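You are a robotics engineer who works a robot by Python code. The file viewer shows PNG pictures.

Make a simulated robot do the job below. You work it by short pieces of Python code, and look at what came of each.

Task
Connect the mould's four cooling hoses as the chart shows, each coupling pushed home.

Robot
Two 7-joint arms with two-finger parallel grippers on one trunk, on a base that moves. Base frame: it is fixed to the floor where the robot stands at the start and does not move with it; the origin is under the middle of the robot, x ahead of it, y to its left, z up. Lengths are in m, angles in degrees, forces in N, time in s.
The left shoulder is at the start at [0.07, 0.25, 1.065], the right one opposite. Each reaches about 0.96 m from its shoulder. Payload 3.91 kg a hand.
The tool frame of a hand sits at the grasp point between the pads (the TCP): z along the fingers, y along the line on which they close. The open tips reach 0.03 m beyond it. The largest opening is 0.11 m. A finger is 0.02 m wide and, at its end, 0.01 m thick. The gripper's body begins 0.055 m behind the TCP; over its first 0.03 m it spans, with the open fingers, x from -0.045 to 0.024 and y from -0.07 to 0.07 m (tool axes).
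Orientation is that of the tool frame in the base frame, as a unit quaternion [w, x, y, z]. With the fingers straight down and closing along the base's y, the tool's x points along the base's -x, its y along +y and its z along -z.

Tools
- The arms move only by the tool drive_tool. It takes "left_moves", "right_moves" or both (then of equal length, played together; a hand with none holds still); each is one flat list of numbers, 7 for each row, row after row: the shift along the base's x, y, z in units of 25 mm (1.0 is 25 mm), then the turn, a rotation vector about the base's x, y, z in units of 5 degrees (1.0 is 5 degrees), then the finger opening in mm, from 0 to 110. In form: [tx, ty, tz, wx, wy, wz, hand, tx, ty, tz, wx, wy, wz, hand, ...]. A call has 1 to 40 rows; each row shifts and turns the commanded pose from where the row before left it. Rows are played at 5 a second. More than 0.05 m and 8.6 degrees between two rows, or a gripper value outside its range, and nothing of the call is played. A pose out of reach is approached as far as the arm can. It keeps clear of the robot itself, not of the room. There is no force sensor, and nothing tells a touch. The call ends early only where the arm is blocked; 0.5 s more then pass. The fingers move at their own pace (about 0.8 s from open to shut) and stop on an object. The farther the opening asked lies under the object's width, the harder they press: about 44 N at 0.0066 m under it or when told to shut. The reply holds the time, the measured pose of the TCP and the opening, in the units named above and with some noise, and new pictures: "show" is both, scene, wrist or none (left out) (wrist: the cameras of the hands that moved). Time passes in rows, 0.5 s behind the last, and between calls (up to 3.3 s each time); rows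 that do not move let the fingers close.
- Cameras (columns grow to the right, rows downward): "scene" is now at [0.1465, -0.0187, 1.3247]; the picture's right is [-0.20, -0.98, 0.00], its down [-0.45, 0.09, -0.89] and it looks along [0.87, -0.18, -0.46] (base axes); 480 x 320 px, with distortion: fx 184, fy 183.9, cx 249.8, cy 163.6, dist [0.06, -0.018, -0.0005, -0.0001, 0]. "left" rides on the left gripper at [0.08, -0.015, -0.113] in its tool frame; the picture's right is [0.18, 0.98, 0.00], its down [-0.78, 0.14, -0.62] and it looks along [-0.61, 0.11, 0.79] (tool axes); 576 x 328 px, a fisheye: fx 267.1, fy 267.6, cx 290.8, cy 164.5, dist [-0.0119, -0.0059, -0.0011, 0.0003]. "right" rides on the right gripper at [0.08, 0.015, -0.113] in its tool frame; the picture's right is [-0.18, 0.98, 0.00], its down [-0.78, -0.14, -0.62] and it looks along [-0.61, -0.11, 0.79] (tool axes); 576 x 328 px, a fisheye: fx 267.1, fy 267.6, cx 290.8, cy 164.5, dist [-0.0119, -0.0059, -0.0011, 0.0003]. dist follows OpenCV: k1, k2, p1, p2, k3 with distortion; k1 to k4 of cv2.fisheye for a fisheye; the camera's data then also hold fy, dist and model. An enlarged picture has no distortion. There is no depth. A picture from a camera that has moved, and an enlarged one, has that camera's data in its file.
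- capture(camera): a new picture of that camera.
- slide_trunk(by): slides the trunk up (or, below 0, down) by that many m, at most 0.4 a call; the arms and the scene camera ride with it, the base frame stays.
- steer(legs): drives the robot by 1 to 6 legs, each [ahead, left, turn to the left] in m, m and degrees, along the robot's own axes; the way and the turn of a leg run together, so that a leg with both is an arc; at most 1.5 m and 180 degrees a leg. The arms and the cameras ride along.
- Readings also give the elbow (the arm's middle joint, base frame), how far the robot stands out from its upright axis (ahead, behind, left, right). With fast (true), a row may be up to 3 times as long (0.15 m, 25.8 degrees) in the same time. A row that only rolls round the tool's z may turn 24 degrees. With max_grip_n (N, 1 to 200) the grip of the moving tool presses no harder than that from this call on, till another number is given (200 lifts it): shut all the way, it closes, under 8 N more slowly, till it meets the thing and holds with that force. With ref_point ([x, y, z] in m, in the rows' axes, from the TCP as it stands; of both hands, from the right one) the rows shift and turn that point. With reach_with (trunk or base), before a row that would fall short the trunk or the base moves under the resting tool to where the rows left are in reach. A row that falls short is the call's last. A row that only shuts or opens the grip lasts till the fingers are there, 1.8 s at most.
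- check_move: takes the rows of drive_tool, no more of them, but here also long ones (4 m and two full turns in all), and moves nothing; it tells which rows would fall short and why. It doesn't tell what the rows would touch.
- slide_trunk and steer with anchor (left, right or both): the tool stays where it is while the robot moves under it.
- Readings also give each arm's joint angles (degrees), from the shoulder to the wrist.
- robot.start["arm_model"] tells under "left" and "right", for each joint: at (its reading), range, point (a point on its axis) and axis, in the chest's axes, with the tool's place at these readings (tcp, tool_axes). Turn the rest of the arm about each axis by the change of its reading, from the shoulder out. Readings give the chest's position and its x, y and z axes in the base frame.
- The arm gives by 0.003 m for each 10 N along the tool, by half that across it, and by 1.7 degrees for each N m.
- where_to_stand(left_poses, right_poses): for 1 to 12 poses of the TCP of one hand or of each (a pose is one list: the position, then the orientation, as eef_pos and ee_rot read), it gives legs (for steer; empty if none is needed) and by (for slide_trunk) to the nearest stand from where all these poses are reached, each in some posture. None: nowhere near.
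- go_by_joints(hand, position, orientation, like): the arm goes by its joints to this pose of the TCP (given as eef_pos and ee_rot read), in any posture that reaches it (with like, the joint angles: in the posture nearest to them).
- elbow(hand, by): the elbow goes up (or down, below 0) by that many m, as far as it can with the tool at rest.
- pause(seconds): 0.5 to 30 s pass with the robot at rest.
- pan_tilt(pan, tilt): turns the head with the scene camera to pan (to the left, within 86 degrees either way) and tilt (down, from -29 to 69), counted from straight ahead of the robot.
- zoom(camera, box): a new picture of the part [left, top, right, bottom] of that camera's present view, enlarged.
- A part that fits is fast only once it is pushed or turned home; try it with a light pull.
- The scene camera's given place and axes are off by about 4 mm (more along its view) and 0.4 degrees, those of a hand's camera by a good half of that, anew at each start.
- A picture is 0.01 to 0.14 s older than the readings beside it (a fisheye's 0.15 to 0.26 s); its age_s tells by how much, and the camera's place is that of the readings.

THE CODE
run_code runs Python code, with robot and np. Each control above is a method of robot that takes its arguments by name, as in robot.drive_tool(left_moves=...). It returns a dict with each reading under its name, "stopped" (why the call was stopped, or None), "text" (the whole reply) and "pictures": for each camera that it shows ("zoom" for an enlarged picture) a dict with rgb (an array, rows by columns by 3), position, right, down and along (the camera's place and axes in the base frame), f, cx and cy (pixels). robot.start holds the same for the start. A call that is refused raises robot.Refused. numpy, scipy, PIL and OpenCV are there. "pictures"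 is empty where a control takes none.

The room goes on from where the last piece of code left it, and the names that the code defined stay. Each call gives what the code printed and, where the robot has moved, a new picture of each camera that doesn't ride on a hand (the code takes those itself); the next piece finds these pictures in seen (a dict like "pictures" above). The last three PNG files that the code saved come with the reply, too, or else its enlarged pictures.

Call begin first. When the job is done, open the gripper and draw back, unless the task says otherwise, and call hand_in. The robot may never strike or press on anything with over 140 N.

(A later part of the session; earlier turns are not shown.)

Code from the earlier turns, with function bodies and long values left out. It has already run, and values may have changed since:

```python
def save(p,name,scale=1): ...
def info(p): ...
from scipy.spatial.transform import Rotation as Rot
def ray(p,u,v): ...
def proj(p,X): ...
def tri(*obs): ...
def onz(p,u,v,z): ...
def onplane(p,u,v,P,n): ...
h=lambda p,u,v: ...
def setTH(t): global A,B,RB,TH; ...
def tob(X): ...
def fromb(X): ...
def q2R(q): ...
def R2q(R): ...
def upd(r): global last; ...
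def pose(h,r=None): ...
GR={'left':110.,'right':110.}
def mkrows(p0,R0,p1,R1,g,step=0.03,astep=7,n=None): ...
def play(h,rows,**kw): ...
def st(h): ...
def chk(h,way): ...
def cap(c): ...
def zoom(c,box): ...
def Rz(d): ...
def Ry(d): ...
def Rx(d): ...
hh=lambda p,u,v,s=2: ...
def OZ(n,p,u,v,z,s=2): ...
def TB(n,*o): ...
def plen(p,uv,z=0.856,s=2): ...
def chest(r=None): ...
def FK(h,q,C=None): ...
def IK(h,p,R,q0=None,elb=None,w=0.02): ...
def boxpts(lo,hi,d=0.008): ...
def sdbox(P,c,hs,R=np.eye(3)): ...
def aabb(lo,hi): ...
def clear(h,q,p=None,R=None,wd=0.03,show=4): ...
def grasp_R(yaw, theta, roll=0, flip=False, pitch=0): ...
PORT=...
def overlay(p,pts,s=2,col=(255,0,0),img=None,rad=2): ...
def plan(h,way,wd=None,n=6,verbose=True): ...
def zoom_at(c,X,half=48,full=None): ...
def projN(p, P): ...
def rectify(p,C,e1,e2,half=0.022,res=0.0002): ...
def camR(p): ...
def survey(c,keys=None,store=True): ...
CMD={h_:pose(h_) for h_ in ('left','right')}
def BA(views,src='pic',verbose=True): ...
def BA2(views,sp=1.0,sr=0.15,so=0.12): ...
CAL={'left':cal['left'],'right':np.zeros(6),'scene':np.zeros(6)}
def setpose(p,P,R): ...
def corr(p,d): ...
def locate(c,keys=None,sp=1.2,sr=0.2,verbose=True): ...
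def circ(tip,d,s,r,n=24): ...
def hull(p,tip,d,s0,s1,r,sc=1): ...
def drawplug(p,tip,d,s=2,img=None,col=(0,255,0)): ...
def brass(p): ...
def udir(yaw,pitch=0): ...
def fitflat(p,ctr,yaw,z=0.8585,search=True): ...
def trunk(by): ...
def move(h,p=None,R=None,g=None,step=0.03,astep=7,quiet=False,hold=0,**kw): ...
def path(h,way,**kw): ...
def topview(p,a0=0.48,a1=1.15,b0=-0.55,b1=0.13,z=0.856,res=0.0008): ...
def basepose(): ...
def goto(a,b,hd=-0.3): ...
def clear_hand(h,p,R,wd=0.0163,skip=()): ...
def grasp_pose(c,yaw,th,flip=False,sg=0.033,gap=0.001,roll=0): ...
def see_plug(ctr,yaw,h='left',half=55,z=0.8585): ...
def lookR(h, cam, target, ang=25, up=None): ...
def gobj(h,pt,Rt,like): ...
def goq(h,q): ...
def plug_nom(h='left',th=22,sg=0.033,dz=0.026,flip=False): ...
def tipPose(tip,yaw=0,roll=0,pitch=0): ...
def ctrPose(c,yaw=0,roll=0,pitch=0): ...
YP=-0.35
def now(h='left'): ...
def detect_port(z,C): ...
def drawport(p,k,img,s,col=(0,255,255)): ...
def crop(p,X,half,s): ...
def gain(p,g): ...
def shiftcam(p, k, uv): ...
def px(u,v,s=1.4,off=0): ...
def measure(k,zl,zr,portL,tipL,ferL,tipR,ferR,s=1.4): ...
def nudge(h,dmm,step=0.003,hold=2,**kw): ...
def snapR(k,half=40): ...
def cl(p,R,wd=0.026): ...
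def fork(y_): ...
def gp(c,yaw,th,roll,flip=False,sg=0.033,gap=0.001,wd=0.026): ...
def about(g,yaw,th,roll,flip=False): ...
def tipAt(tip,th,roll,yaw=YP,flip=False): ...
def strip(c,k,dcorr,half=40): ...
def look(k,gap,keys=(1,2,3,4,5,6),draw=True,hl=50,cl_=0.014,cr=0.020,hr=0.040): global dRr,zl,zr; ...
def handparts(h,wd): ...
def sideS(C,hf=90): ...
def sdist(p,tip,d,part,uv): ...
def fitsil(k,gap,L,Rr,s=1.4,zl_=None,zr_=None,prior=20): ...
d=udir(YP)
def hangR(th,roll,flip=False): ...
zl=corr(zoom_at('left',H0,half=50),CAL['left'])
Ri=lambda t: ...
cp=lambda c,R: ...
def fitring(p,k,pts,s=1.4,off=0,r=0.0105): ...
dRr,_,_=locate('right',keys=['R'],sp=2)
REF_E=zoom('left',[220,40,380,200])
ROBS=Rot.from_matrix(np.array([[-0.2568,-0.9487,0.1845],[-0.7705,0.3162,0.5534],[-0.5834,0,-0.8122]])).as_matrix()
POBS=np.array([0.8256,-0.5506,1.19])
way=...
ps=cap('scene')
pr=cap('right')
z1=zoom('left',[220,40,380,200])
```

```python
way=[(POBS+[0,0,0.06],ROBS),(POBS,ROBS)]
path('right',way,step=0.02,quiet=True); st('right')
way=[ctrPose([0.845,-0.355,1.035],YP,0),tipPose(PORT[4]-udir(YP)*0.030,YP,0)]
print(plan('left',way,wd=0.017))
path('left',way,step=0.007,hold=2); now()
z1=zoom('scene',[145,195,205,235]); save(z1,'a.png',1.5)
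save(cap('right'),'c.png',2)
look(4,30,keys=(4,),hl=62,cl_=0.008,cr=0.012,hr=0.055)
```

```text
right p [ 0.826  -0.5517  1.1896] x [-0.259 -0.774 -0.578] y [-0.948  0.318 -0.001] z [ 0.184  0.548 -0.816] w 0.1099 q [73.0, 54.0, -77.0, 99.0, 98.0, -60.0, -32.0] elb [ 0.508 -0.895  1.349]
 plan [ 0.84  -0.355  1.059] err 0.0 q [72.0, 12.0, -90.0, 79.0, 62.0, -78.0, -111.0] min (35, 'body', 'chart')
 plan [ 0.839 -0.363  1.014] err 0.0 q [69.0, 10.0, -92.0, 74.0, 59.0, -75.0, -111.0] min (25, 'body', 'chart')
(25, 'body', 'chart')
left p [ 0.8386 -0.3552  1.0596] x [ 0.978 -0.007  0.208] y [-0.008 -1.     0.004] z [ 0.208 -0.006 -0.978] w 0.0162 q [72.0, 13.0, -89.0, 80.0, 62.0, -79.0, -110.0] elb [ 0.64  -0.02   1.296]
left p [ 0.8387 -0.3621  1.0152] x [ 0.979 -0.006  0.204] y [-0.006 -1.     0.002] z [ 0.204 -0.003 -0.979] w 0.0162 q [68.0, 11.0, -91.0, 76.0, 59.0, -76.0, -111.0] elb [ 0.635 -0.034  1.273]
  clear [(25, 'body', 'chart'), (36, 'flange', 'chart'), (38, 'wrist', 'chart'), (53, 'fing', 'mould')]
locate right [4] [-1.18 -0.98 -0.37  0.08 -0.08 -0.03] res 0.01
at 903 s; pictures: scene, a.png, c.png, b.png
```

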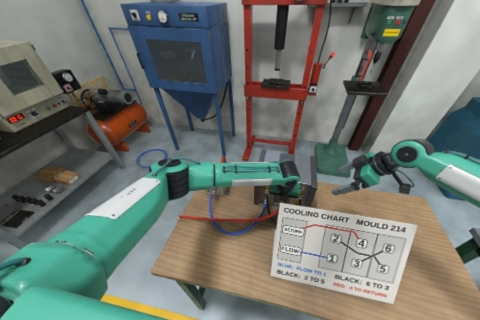

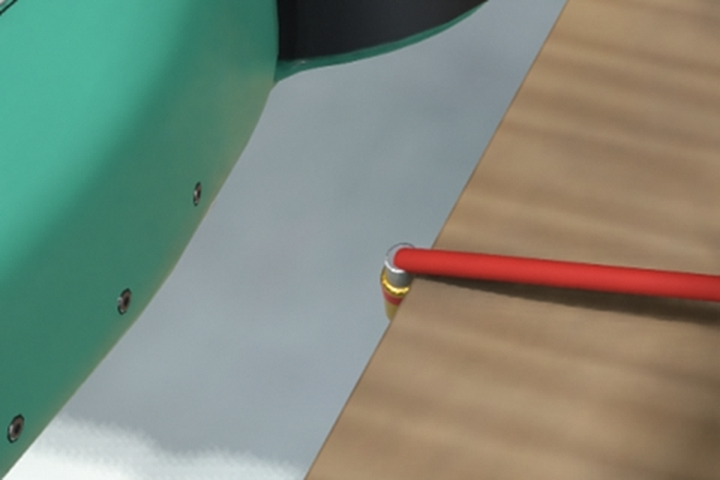

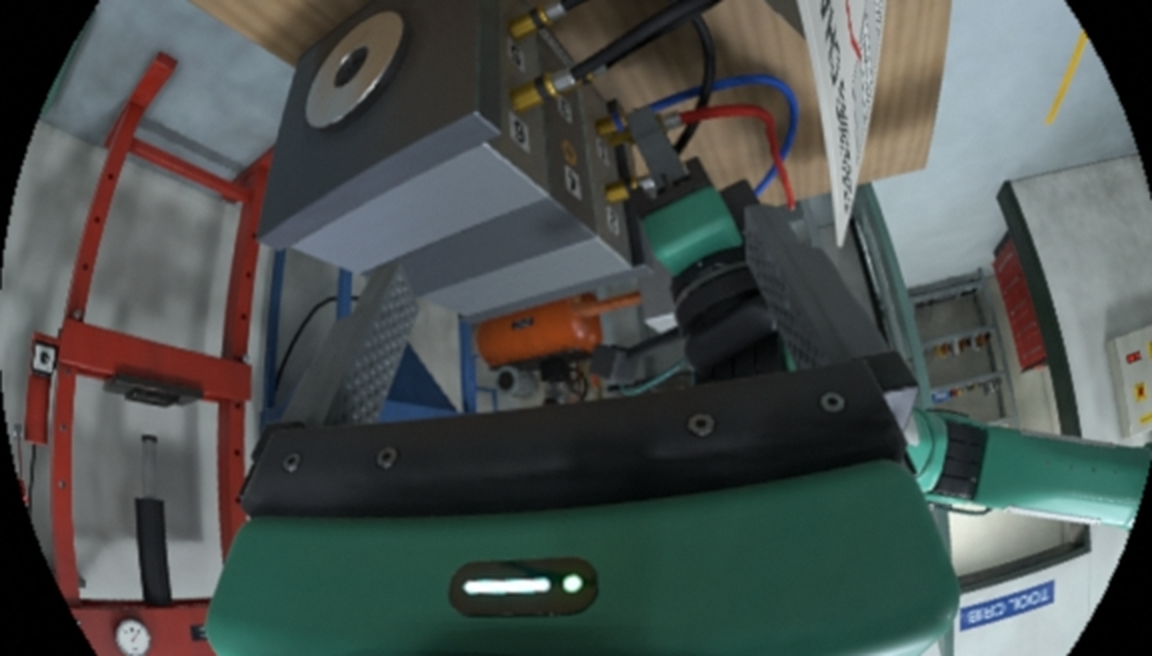

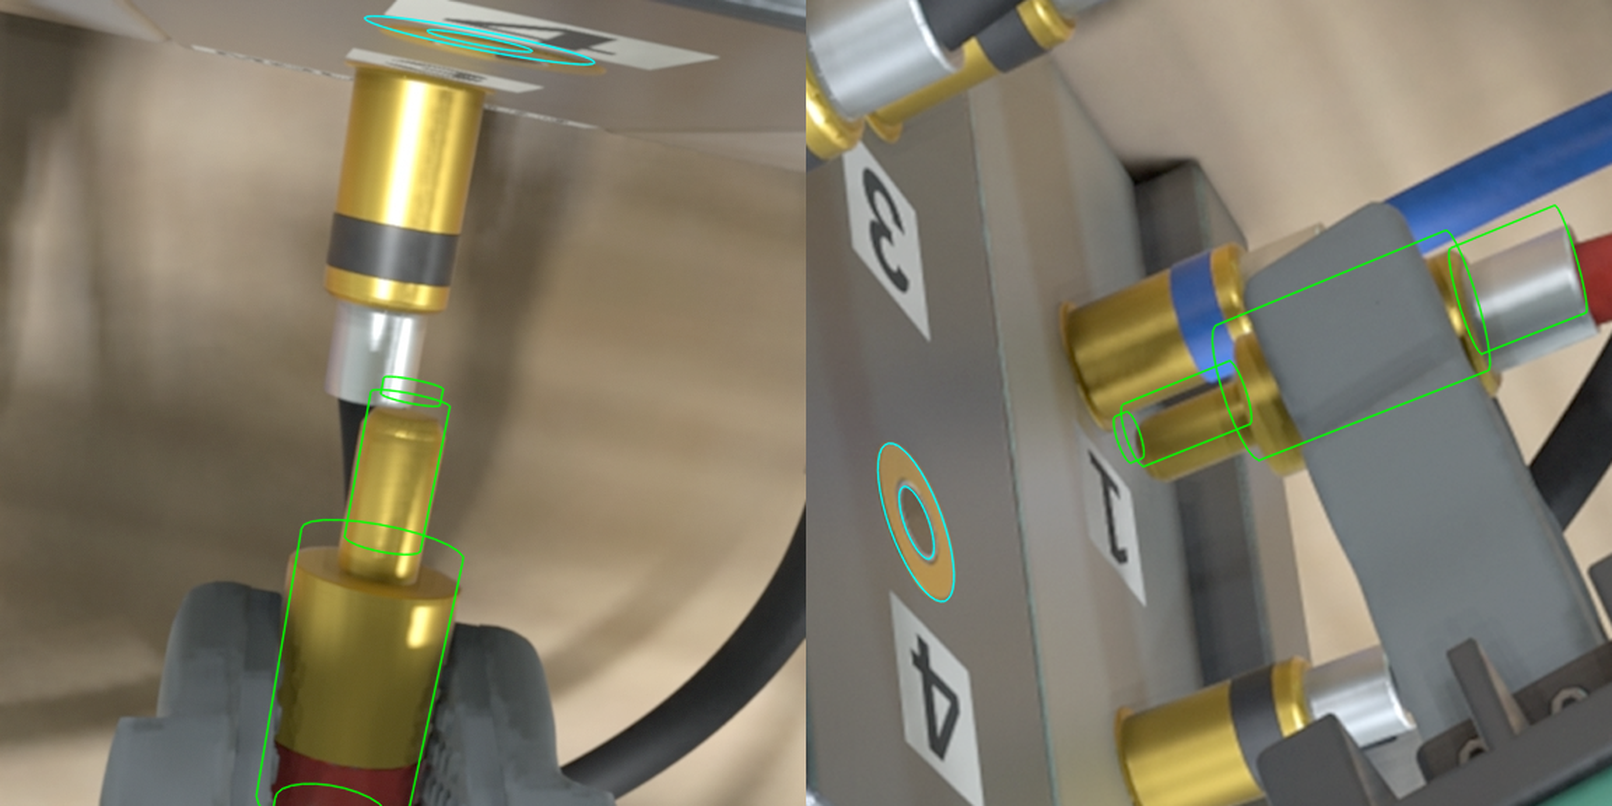

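```python
look(4,30,keys=(4,),hl=72,cl_=0.012,cr=0.014,hr=0.055,draw=False)
```

```text
locate right [4] [-1.18 -0.99 -0.37  0.08 -0.08 -0.03] res 0.01
at 903 s; pictures: b.png
```

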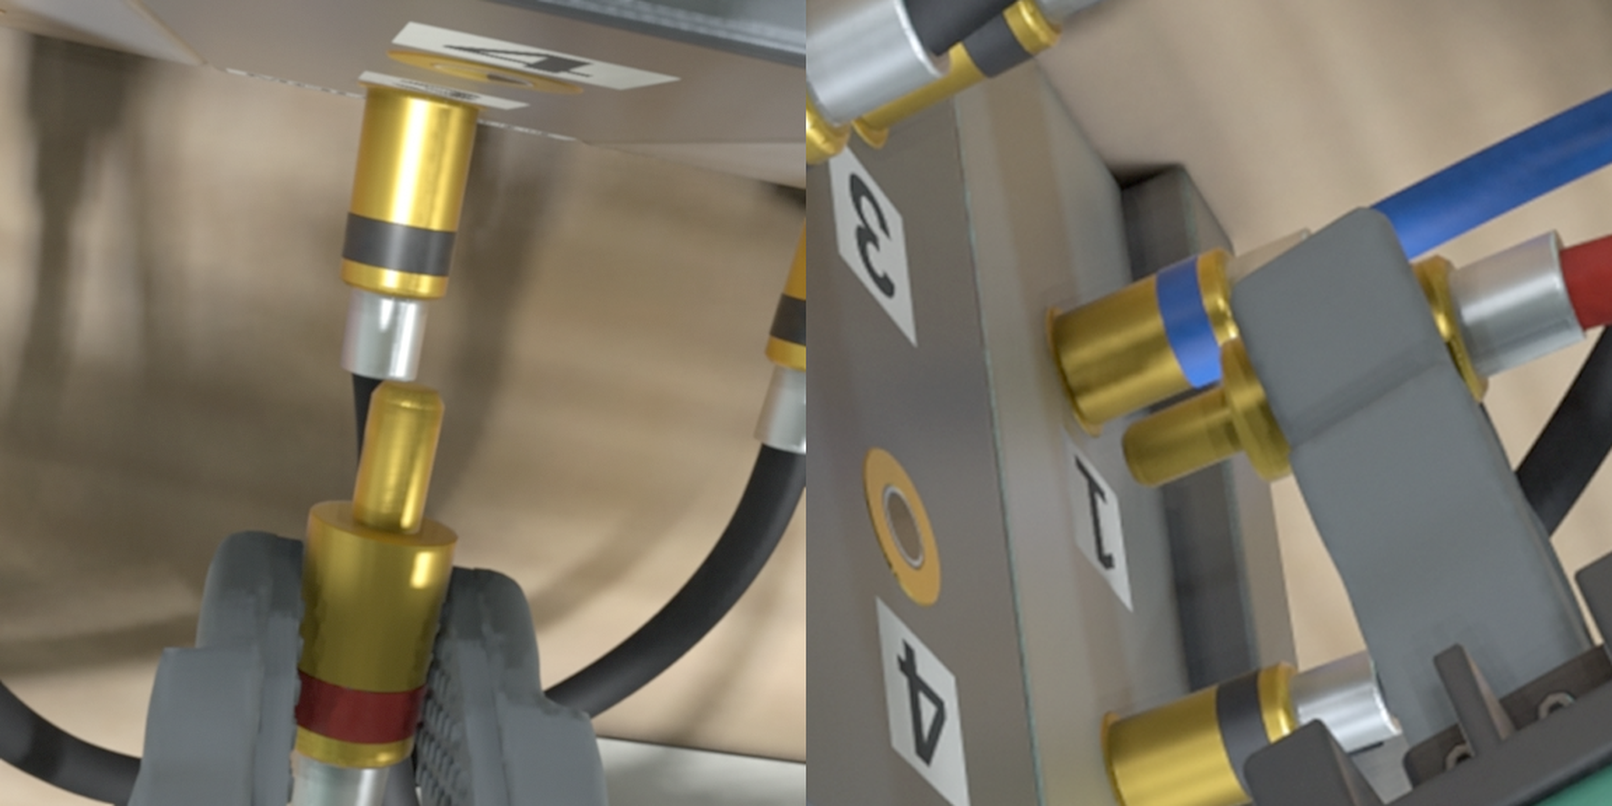

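```python
zl2=shiftcam(zl,4,px(485,72))
t,dd=fitsil(4,32,{1:[(370,405),(356,495),(442,410),(424,515)],0:[(410,382)],2:[(308,515),(296,735),(457,540),(418,735),(330,501)],3:[(292,790),(386,790)]},
 {1:[(1135,424),(1215,390),(1160,483),(1235,452)],0:[(1122,445),(1129,470)],2:[(1223,345),(1275,481),(1430,256),(1480,392)],3:[(1470,267),(1545,233),(1500,374),(1578,340)]},zl_=zl2)
```

```text
cam shift mm [ 0.5  1.3 -0.1]
tip-port mm [-31.97   1.99   2.04] yaw 0.84 pitch -0.74 res [-0.5, -0.3, -0.7, -1.5, 0.8, -4.8, 9.5, -0.7, 0.1, -2.2, 0.8, 3.4, 0.8, -0.0, 0.4, 1.2, 0.4, 0.4, -0.6, -2.0, -2.7, 3.8, 2.4, 0.3, -2.2, -0.1, 0.1, -0.0]
at 903 s; pictures: b.png
```

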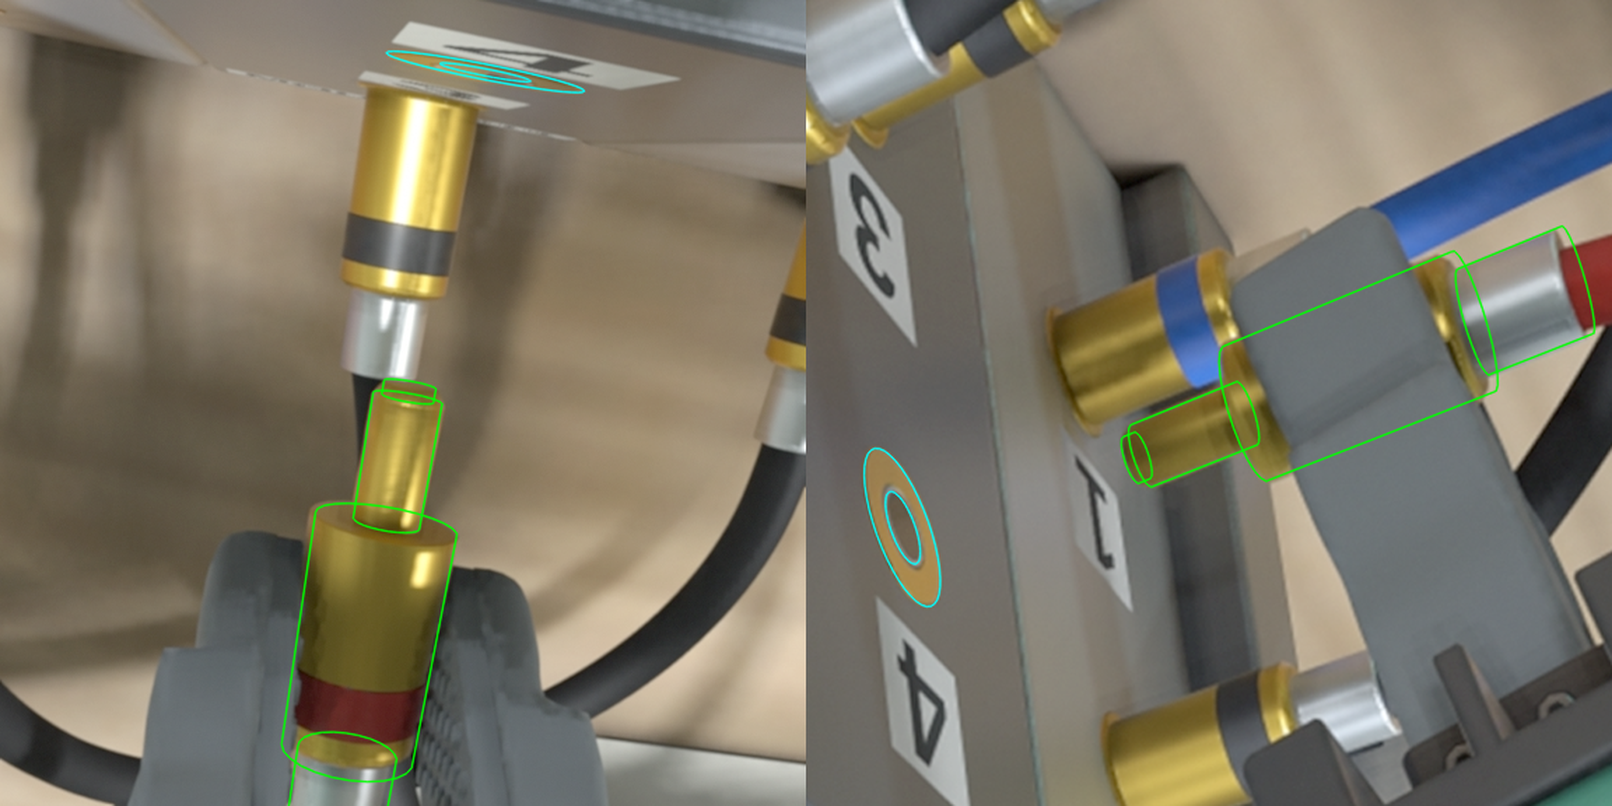

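```python
nudge('left',[8,-1.9,-1.9])
look(4,24,keys=(4,),hl=66,cl_=0.010,cr=0.014,hr=0.050,draw=True)
```

```text
left p [ 0.8488 -0.3651  1.013 ] x [ 0.979 -0.006  0.206] y [-0.006 -1.     0.002] z [ 0.206 -0.003 -0.979] w 0.0162 q [68.0, 10.0, -91.0, 74.0, 59.0, -75.0, -112.0] elb [ 0.635 -0.042  1.276]
locate right [4] [-1.2  -0.99 -0.37  0.08 -0.08 -0.03] res 0.01
at 904 s; pictures: scene, b.png
```

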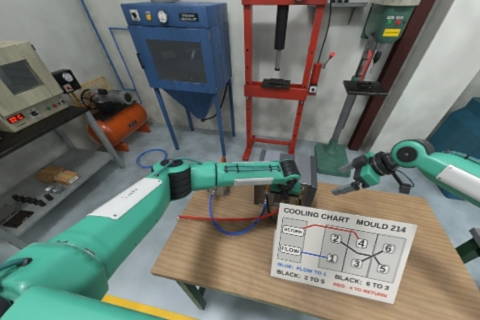

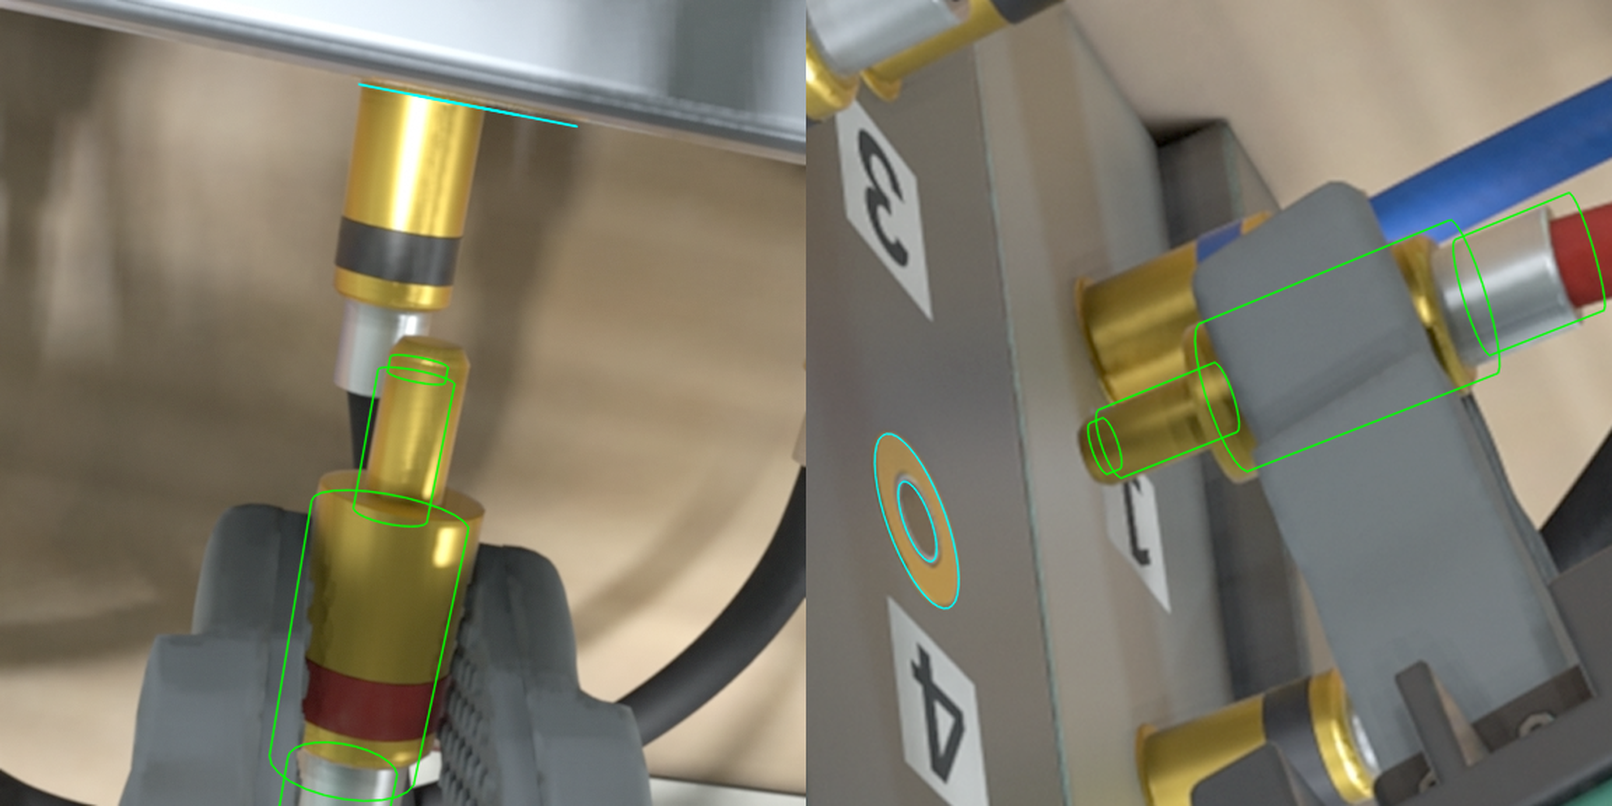

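```python
X3=tob(onz(zl2,*px(396,244),0.922)); print(X3,PORT[3])
def shiftX(p,X,uv):
    o,d_=ray(p,*uv); X=fromb(X); e=(X-o)-d_*((X-o)@d_); q=dict(p); q['position']=np.array(p['position'])+e; print('cam shift mm',(tob(e)*1000).round(1)); return q
zl3=shiftX(zl,X3,px(398,252))
t,dd=fitsil(4,22,{1:[(387,362),(370,460),(468,368),(447,480)],0:[(430,337)],2:[(319,485),(484,515),(345,470),(432,735)],3:[(300,780),(400,785)]},
 {1:[(1092,420),(1175,386),(1120,481),(1205,448)],0:[(1079,442),(1087,470)],2:[(1186,333),(1238,480),(1410,238),(1462,388)],3:[(1450,244),(1535,210),(1485,360),(1575,321)]},zl_=zl3)
```

```text
[ 0.8856 -0.3626  0.922 ] [ 0.9068 -0.3635  0.915 ]
cam shift mm [-1.   1.8 -0. ]
tip-port mm [-22.5    0.94   0.17] yaw -0.28 pitch 0.64 res [-1.2, -0.7, -0.2, -1.6, 2.1, -2.9, -2.0, 0.3, 0.8, 5.5, 2.5, 1.2, 1.8, 2.3, 1.1, -0.4, -0.7, -1.5, -0.6, -0.3, 1.2, 0.5, 1.8, -0.4, 1.3, 0.0, 0.0]
at 904 s; pictures: b.png
```

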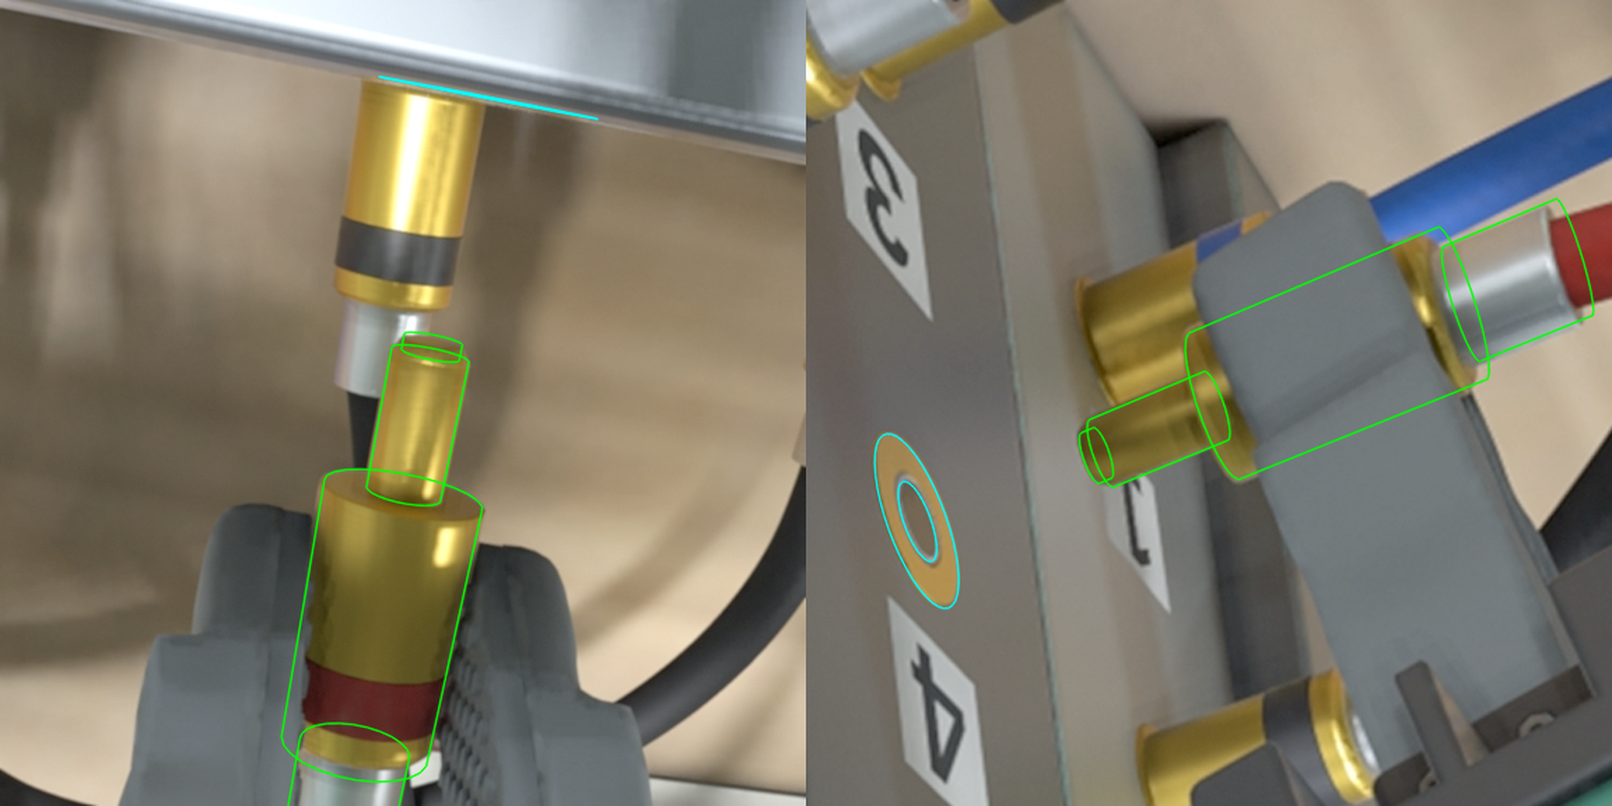

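```python
nudge('left',[19.0,-0.9,-0.15]); now()
look(4,3,keys=(),hl=66,cl_=0.016,cr=0.020,hr=0.044,draw=False) if False else None
dd_=udir(YP); T=PORT[4]-dd_*0.003
zl=gain(corr(zoom_at('left',T-dd_*0.02,half=66),CAL['left']),.7)
zr=corr(zoom_at('right',T-dd_*0.02,half=40),dRr); dist=np.linalg.norm(tob(zr['position'])-T); hf=0.044*zr['f']/dist; zr=gain(crop(zr,T-dd_*0.02,hf,288.01/hf),.7)
save(np.hstack([drawplug(zl,PORT[3]+dd_*0.016,dd_,s=1,col=(255,0,255),img=drawplug(zl,T,dd_,s=1)),drawport(zr,4,drawplug(zr,T,dd_,s=1),1)]),'b.png',1.4)
```

```text
left p [ 0.8659 -0.3643  1.0126] x [ 0.979 -0.006  0.204] y [-0.006 -1.    -0.   ] z [ 0.204 -0.001 -0.979] w 0.0162 q [70.0, 9.0, -91.0, 70.0, 62.0, -74.0, -115.0] elb [ 0.641 -0.05   1.275]
  clear [(26, 'fing', 'mould'), (30, 'body', 'mould'), (44, 'body', 'plateR'), (47, 'body', 'plateL')]
at 906 s; pictures: scene, b.png
```

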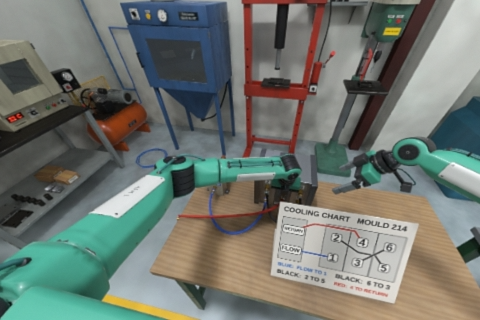

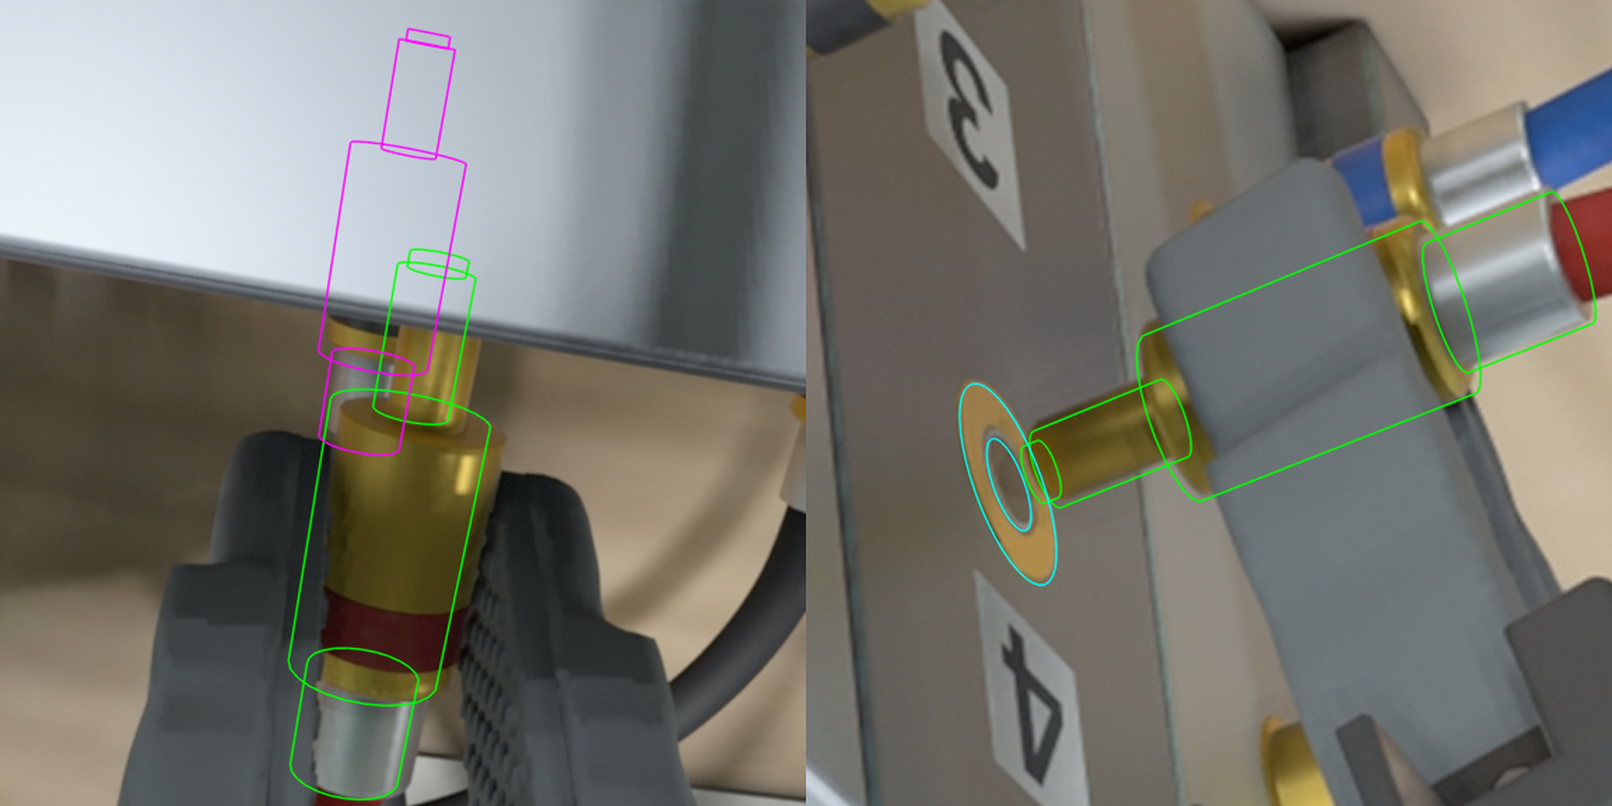

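```python
nudge('left',[0,0.1,0.7],hold=1,quiet=True)
nudge('left',d*12,step=0.002); i1=snapR(4)
save(i1,'b.png',1.5); now()
z1=zoom('scene',[145,195,205,235]); save(z1,'a.png',1.5)
```

```text
left p [ 0.8759 -0.3656  1.013 ] x [ 0.98  -0.008  0.198] y [-0.008 -1.     0.   ] z [ 0.198 -0.002 -0.98 ] w 0.0162 q [70.0, 8.0, -91.0, 67.0, 62.0, -74.0, -117.0] elb [ 0.641 -0.058  1.277]
  clear [(16, 'fing', 'mould'), (20, 'body', 'mould'), (41, 'body', 'plateR'), (47, 'body', 'plateL')]
at 909 s; pictures: scene, b.png, a.png
```

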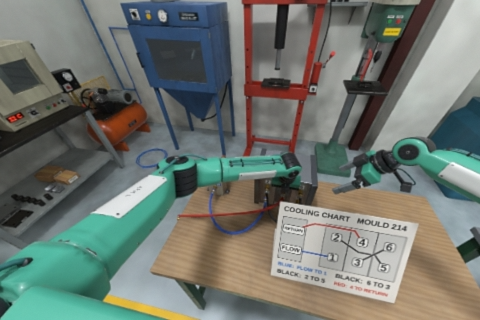

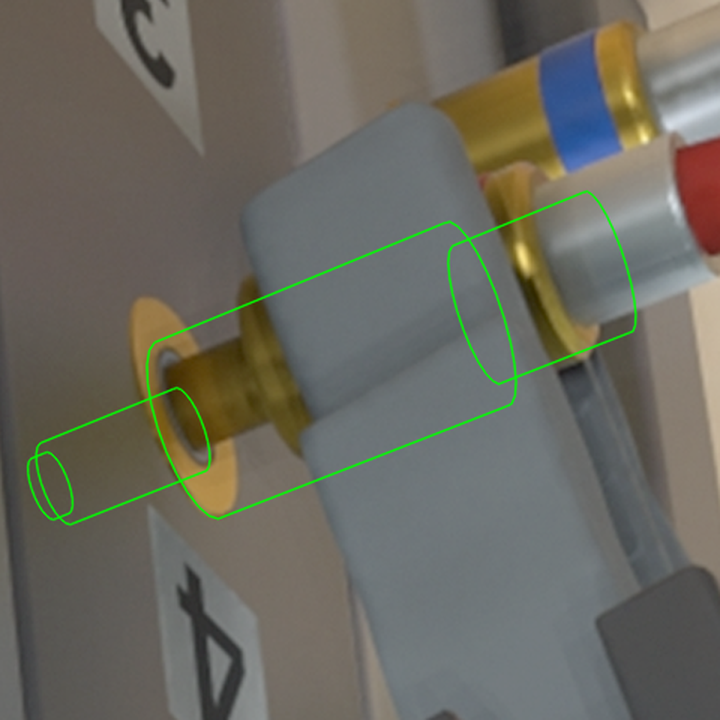

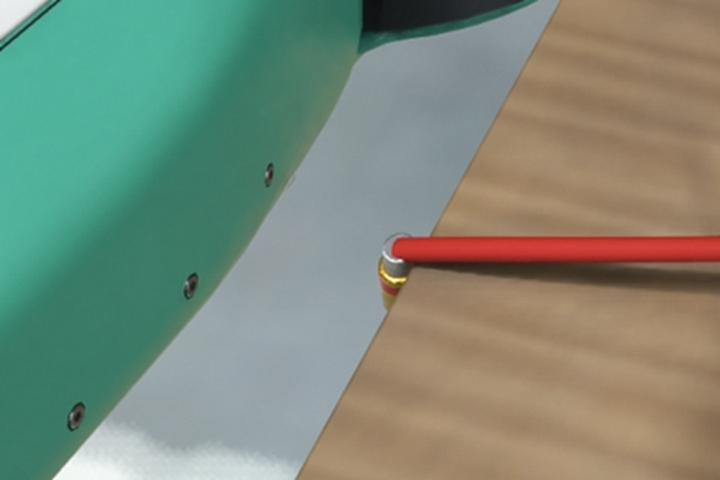

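```python
nudge('left',d*13,step=0.002); i1=snapR(4); now()
nudge('left',d*3,step=0.002); i2=snapR(4); now()
save(np.hstack([i1,i2]),'b.png',1.5)
z1=zoom('scene',[145,195,205,235]); save(z1,'a.png',1.5)
```

```text
left p [ 0.8862 -0.3654  1.013 ] x [ 0.981 -0.006  0.193] y [-0.006 -1.    -0.003] z [ 0.193  0.002 -0.981] w 0.0162 q [70.0, 6.0, -90.0, 63.0, 63.0, -74.0, -119.0] elb [ 0.643 -0.064  1.272]
  clear [(6, 'fing', 'mould'), (13, 'body', 'mould'), (40, 'body', 'plateR'), (46, 'body', 'plateL')]
left p [ 0.8863 -0.3654  1.0131] x [ 0.982 -0.005  0.19 ] y [-0.004 -1.    -0.006] z [ 0.19   0.005 -0.982] w 0.0162 q [70.0, 6.0, -90.0, 62.0, 63.0, -74.0, -120.0] elb [ 0.641 -0.068  1.275]
  clear [(6, 'fing', 'mould'), (12, 'body', 'mould'), (40, 'body', 'plateR'), (47, 'body', 'plateL')]
at 912 s; pictures: scene, b.png, a.png
```

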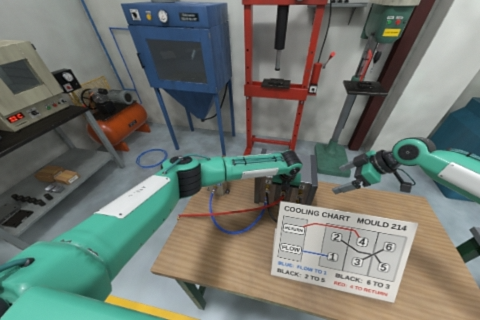

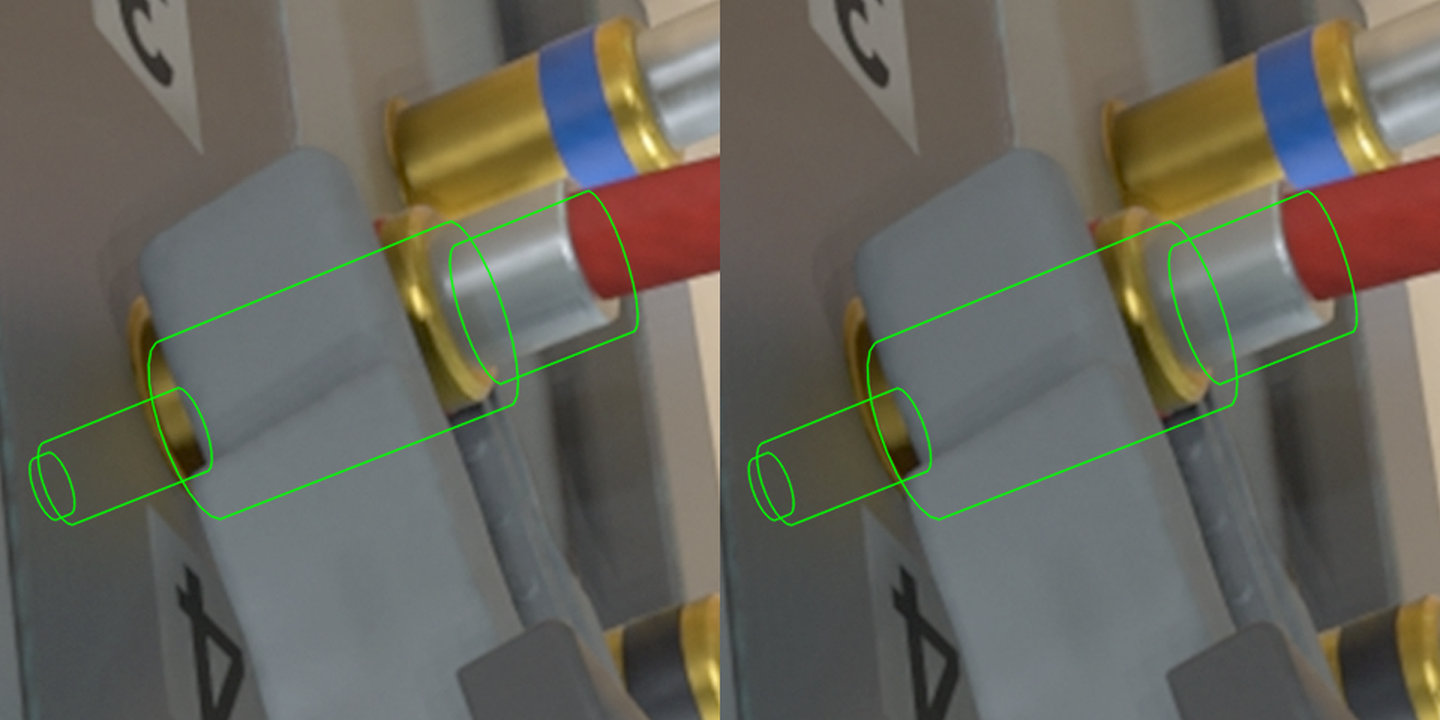

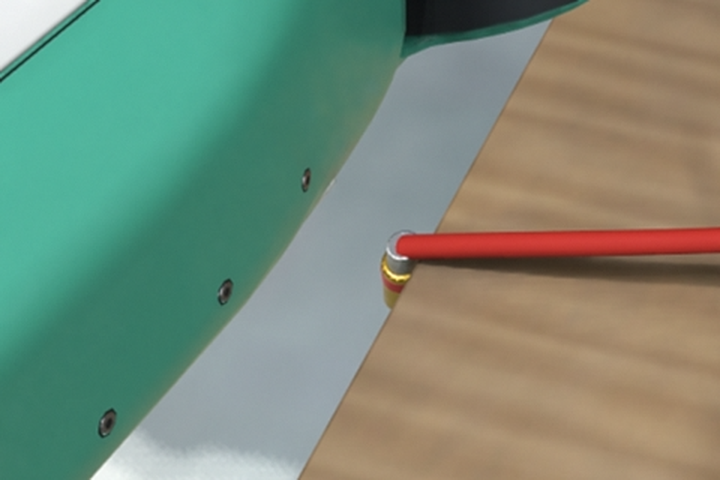

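```python
nudge('left',-d*12,step=0.003); i1=snapR(4)
nudge('left',d*3.5,step=0.003,quiet=True)
move('left',g=28,hold=3,quiet=True)
p,R=CMD['left']; way=[(p-R[:,2]*0.05,R),(p-R[:,2]*0.05+[0,0.03,0.08],R)]
print(plan('left',way))
path('left',way,step=0.008,hold=1); now()
save(np.vstack([strip('right',k,dRr) for k in (4,2,1)]),'b.png',1.4); save(i1,'a.png')
```

```text
left p [ 0.8858 -0.3653  1.0125] x [ 0.978 -0.004  0.207] y [-0.004 -1.     0.   ] z [ 0.207 -0.001 -0.978] w 0.0162 q [70.0, 7.0, -90.0, 65.0, 62.0, -73.0, -118.0] elb [ 0.643 -0.058  1.274]
 plan [ 0.875 -0.366  1.062] err 0.0 q [73.0, 9.0, -89.0, 70.0, 64.0, -78.0, -116.0] min (8, 'fing', 'mould')
 plan [ 0.875 -0.336  1.142] err 0.0 q [79.0, 14.0, -85.0, 78.0, 68.0, -84.0, -116.0] min (17, 'fing', 'mould')
(8, 'fing', 'mould')
left p [ 0.8755 -0.3653  1.0633] x [ 0.98  -0.006  0.201] y [-0.006 -1.    -0.001] z [ 0.201 -0.    -0.98 ] w 0.0286 q [74.0, 9.0, -89.0, 71.0, 64.0, -78.0, -116.0] elb [ 0.649 -0.048  1.3  ]
left p [ 0.8763 -0.3365  1.1427] x [ 0.98  -0.006  0.201] y [-0.006 -1.    -0.001] z [ 0.201 -0.    -0.98 ] w 0.0286 q [79.0, 14.0, -85.0, 78.0, 68.0, -84.0, -116.0] elb [ 0.65  -0.013  1.338]
  clear [(56, 'fing', 'mould'), (80, 'fing', 'plateL'), (104, 'body', 'chart'), (123, 'fing', 'chart')]
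at 920 s; pictures: scene, b.png, a.png
```

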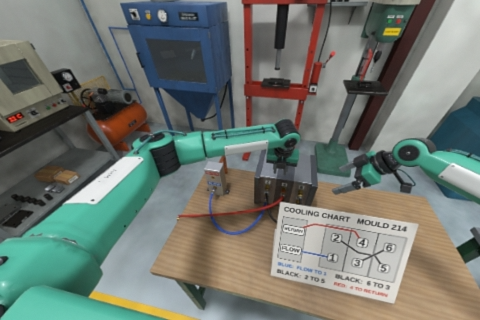

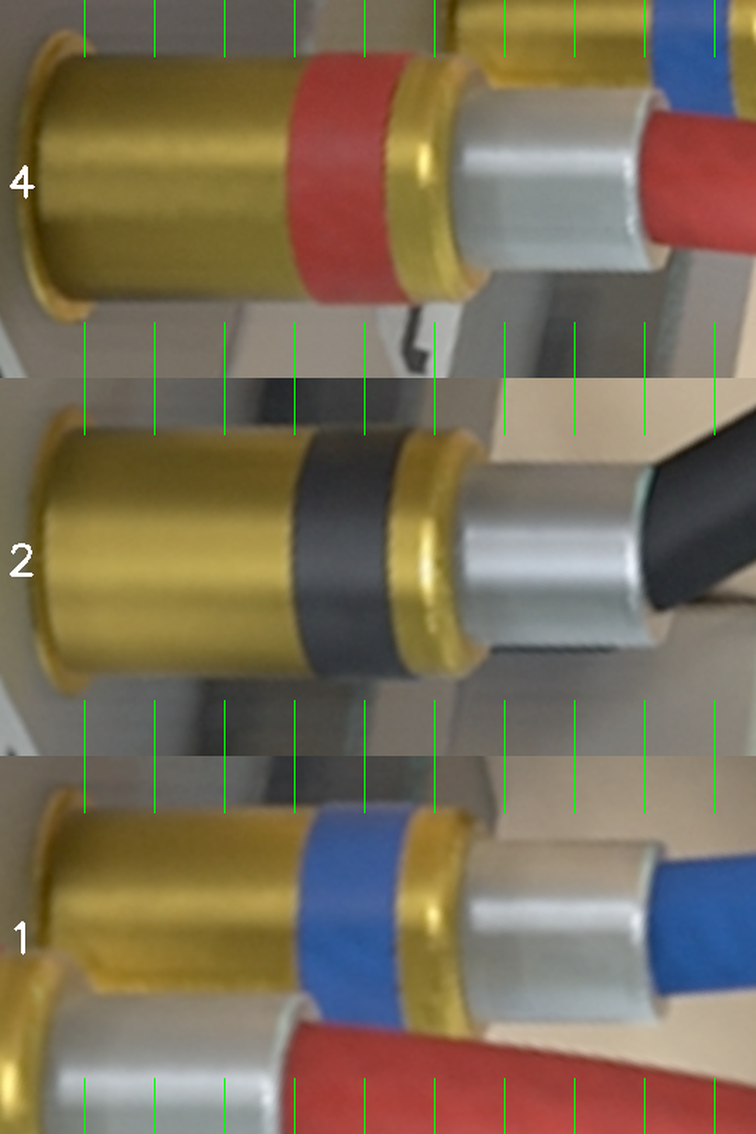

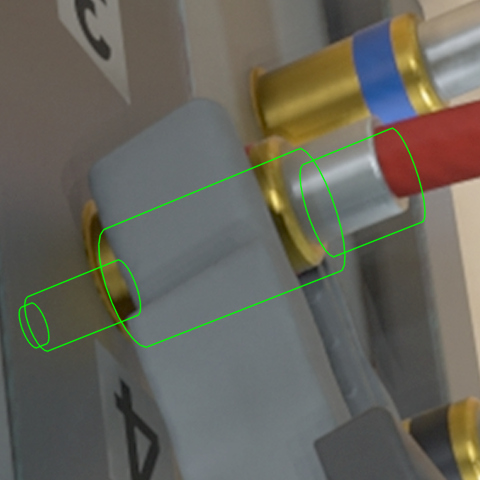

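```python
way=[(np.array([0.82,-0.20,1.20]),grasp_R(60,5,0,True)),(np.array([0.78,-0.12,1.20]),grasp_R(120,0,0,True)),(np.array([0.77,-0.09,1.18]),grasp_R(-10,25,15,False))]
print(plan('left',way)); chk('left',way)
path('left',way,step=0.025,quiet=True); st('left')
goto(0.192,-0.20,-0.2); now('right')
ps=cap('scene'); save(ps,'a.png',2)
```

```text
plan [ 0.82 -0.2   1.2 ] err 0.0 q [78.0, 30.0, -77.0, 93.0, 76.0, -100.0, -60.0] min (66, 'fing', 'mould')
 plan [ 0.78 -0.12  1.2 ] err 0.0 q [72.0, 43.0, -70.0, 102.0, 79.0, -100.0, -4.0] min (123, 'fing', 'plateL')
 plan [ 0.77 -0.09  1.18] err 0.0 q [55.0, 59.0, -58.0, 116.0, 69.0, -70.0, 46.0] min (151, 'fing', 'manif')
(66, 'fing', 'mould')
9 rows: every row is in reach
left p [ 0.7724 -0.0916  1.1811] x [-0.913  0.049 -0.405] y [ 0.167  0.951 -0.261] z [ 0.373 -0.306 -0.876] w 0.0286 q [56.0, 59.0, -59.0, 117.0, 68.0, -70.0, 46.0] elb [0.455 0.243 1.304]
base 0.1928 -0.1932 -0.3
left pred-read [-0.0006  0.0054 -0.0009]
right pred-read [-0.0012  0.0051 -0.0004]
  clear [(50, 'fing', 'chart'), (97, 'cam', 'chart'), (100, 'fing', 'mould'), (102, 'body', 'chart')]
at 930 s; pictures: scene, a.png
```

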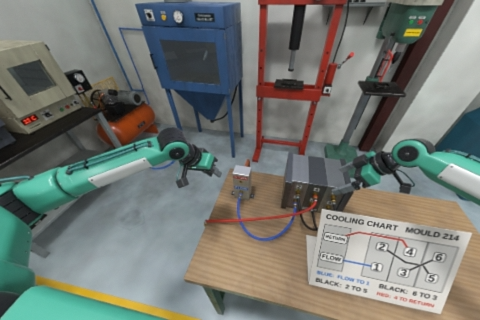

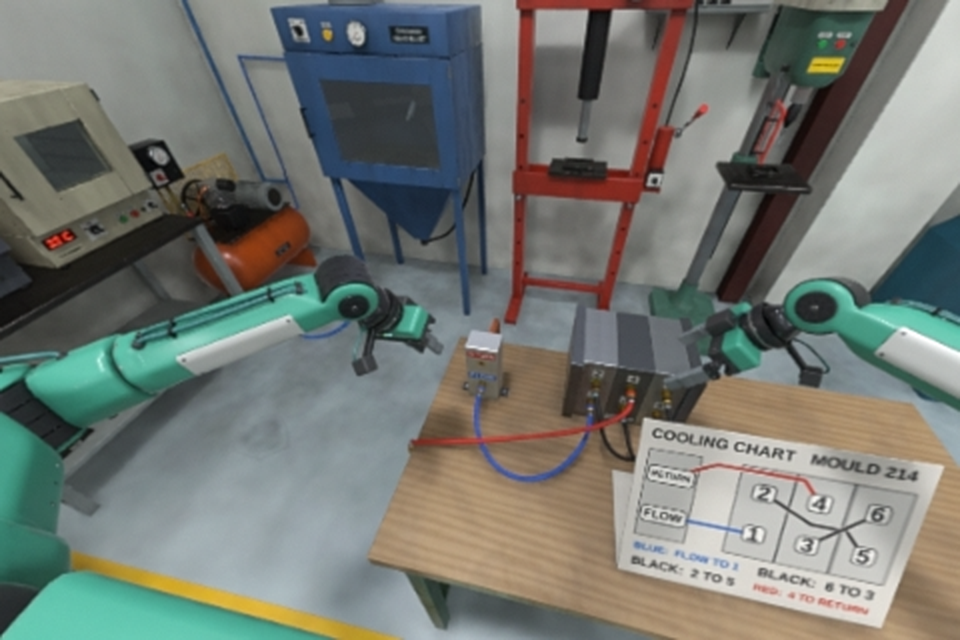

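```python
upd(robot.pause(seconds=0.5))
for h_ in CMD: CMD[h_]=pose(h_)
X=OZ('end',ps,412,444,0.855)
H0=np.array([X[0],0.122,0.829])
Rg=hangR(40,0); pg=H0-Rg[:,2]*0.024; R2=hangR(40,28)
Rm=Rot.from_rotvec(Rot.from_matrix(Rg@CMD['left'][1].T).as_rotvec()*0.5).as_matrix()@CMD['left'][1]
way=[(np.array([0.75,0.12,1.10]),Rm),(pg-R2[:,2]*0.10+[-0.01,0,0.0],R2),(pg-Rg[:,2]*0.08,Rg)]
print(plan('left',way,wd=0.04)); chk('left',way)
GR['left']=40
path('left',way[:2],step=0.025,hold=2)
zB=corr(zoom_at('left',H0,half=50),CAL['left'])
path('left',way[2:],step=0.02,hold=2)
zA=corr(zoom_at('left',H0,half=50),CAL['left'])
save(np.hstack([gain(zA,.8)['rgb'],gain(zB,.8)['rgb']]),'b.png',1.4)
```

```text
end [0.7464 0.1195 0.855 ]
 plan [0.75 0.12 1.1 ] err 0.0 q [46.0, 63.0, -56.0, 101.0, 94.0, -69.0, 68.0] min (143, 'fing', 'manif')
 plan [0.7   0.208 0.909] err 0.0 q [16.0, 64.0, -50.0, 83.0, 129.0, -37.0, 87.0] min (70, 'fing', 'bench')
 plan [0.746 0.202 0.896] err 0.0 q [33.0, 50.0, -55.0, 59.0, 121.0, -70.0, 70.0] min (67, 'fing', 'bench')
(67, 'fing', 'bench')
9 rows: every row is in reach
left p [0.7515 0.1233 1.1007] x [-0.779 -0.572  0.256] y [-0.623  0.66  -0.42 ] z [ 0.071 -0.487 -0.871] w 0.0406 q [45.0, 63.0, -55.0, 102.0, 94.0, -69.0, 68.0] elb [0.411 0.4   1.289]
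left p [0.7011 0.2107 0.9096] x [ 0.304 -0.571  0.763] y [-0.883 -0.47   0.001] z [ 0.358 -0.674 -0.647] w 0.0406 q [15.0, 64.0, -49.0, 84.0, 129.0, -37.0, 87.0] elb [0.326 0.405 1.24 ]
left p [0.7466 0.2051 0.8974] x [ 0.003 -0.646  0.763] y [-1.    -0.003  0.001] z [ 0.002 -0.763 -0.646] w 0.0406 q [33.0, 51.0, -55.0, 59.0, 121.0, -70.0, 70.0] elb [0.419 0.351 1.199]
at 938 s; pictures: scene, b.png
```

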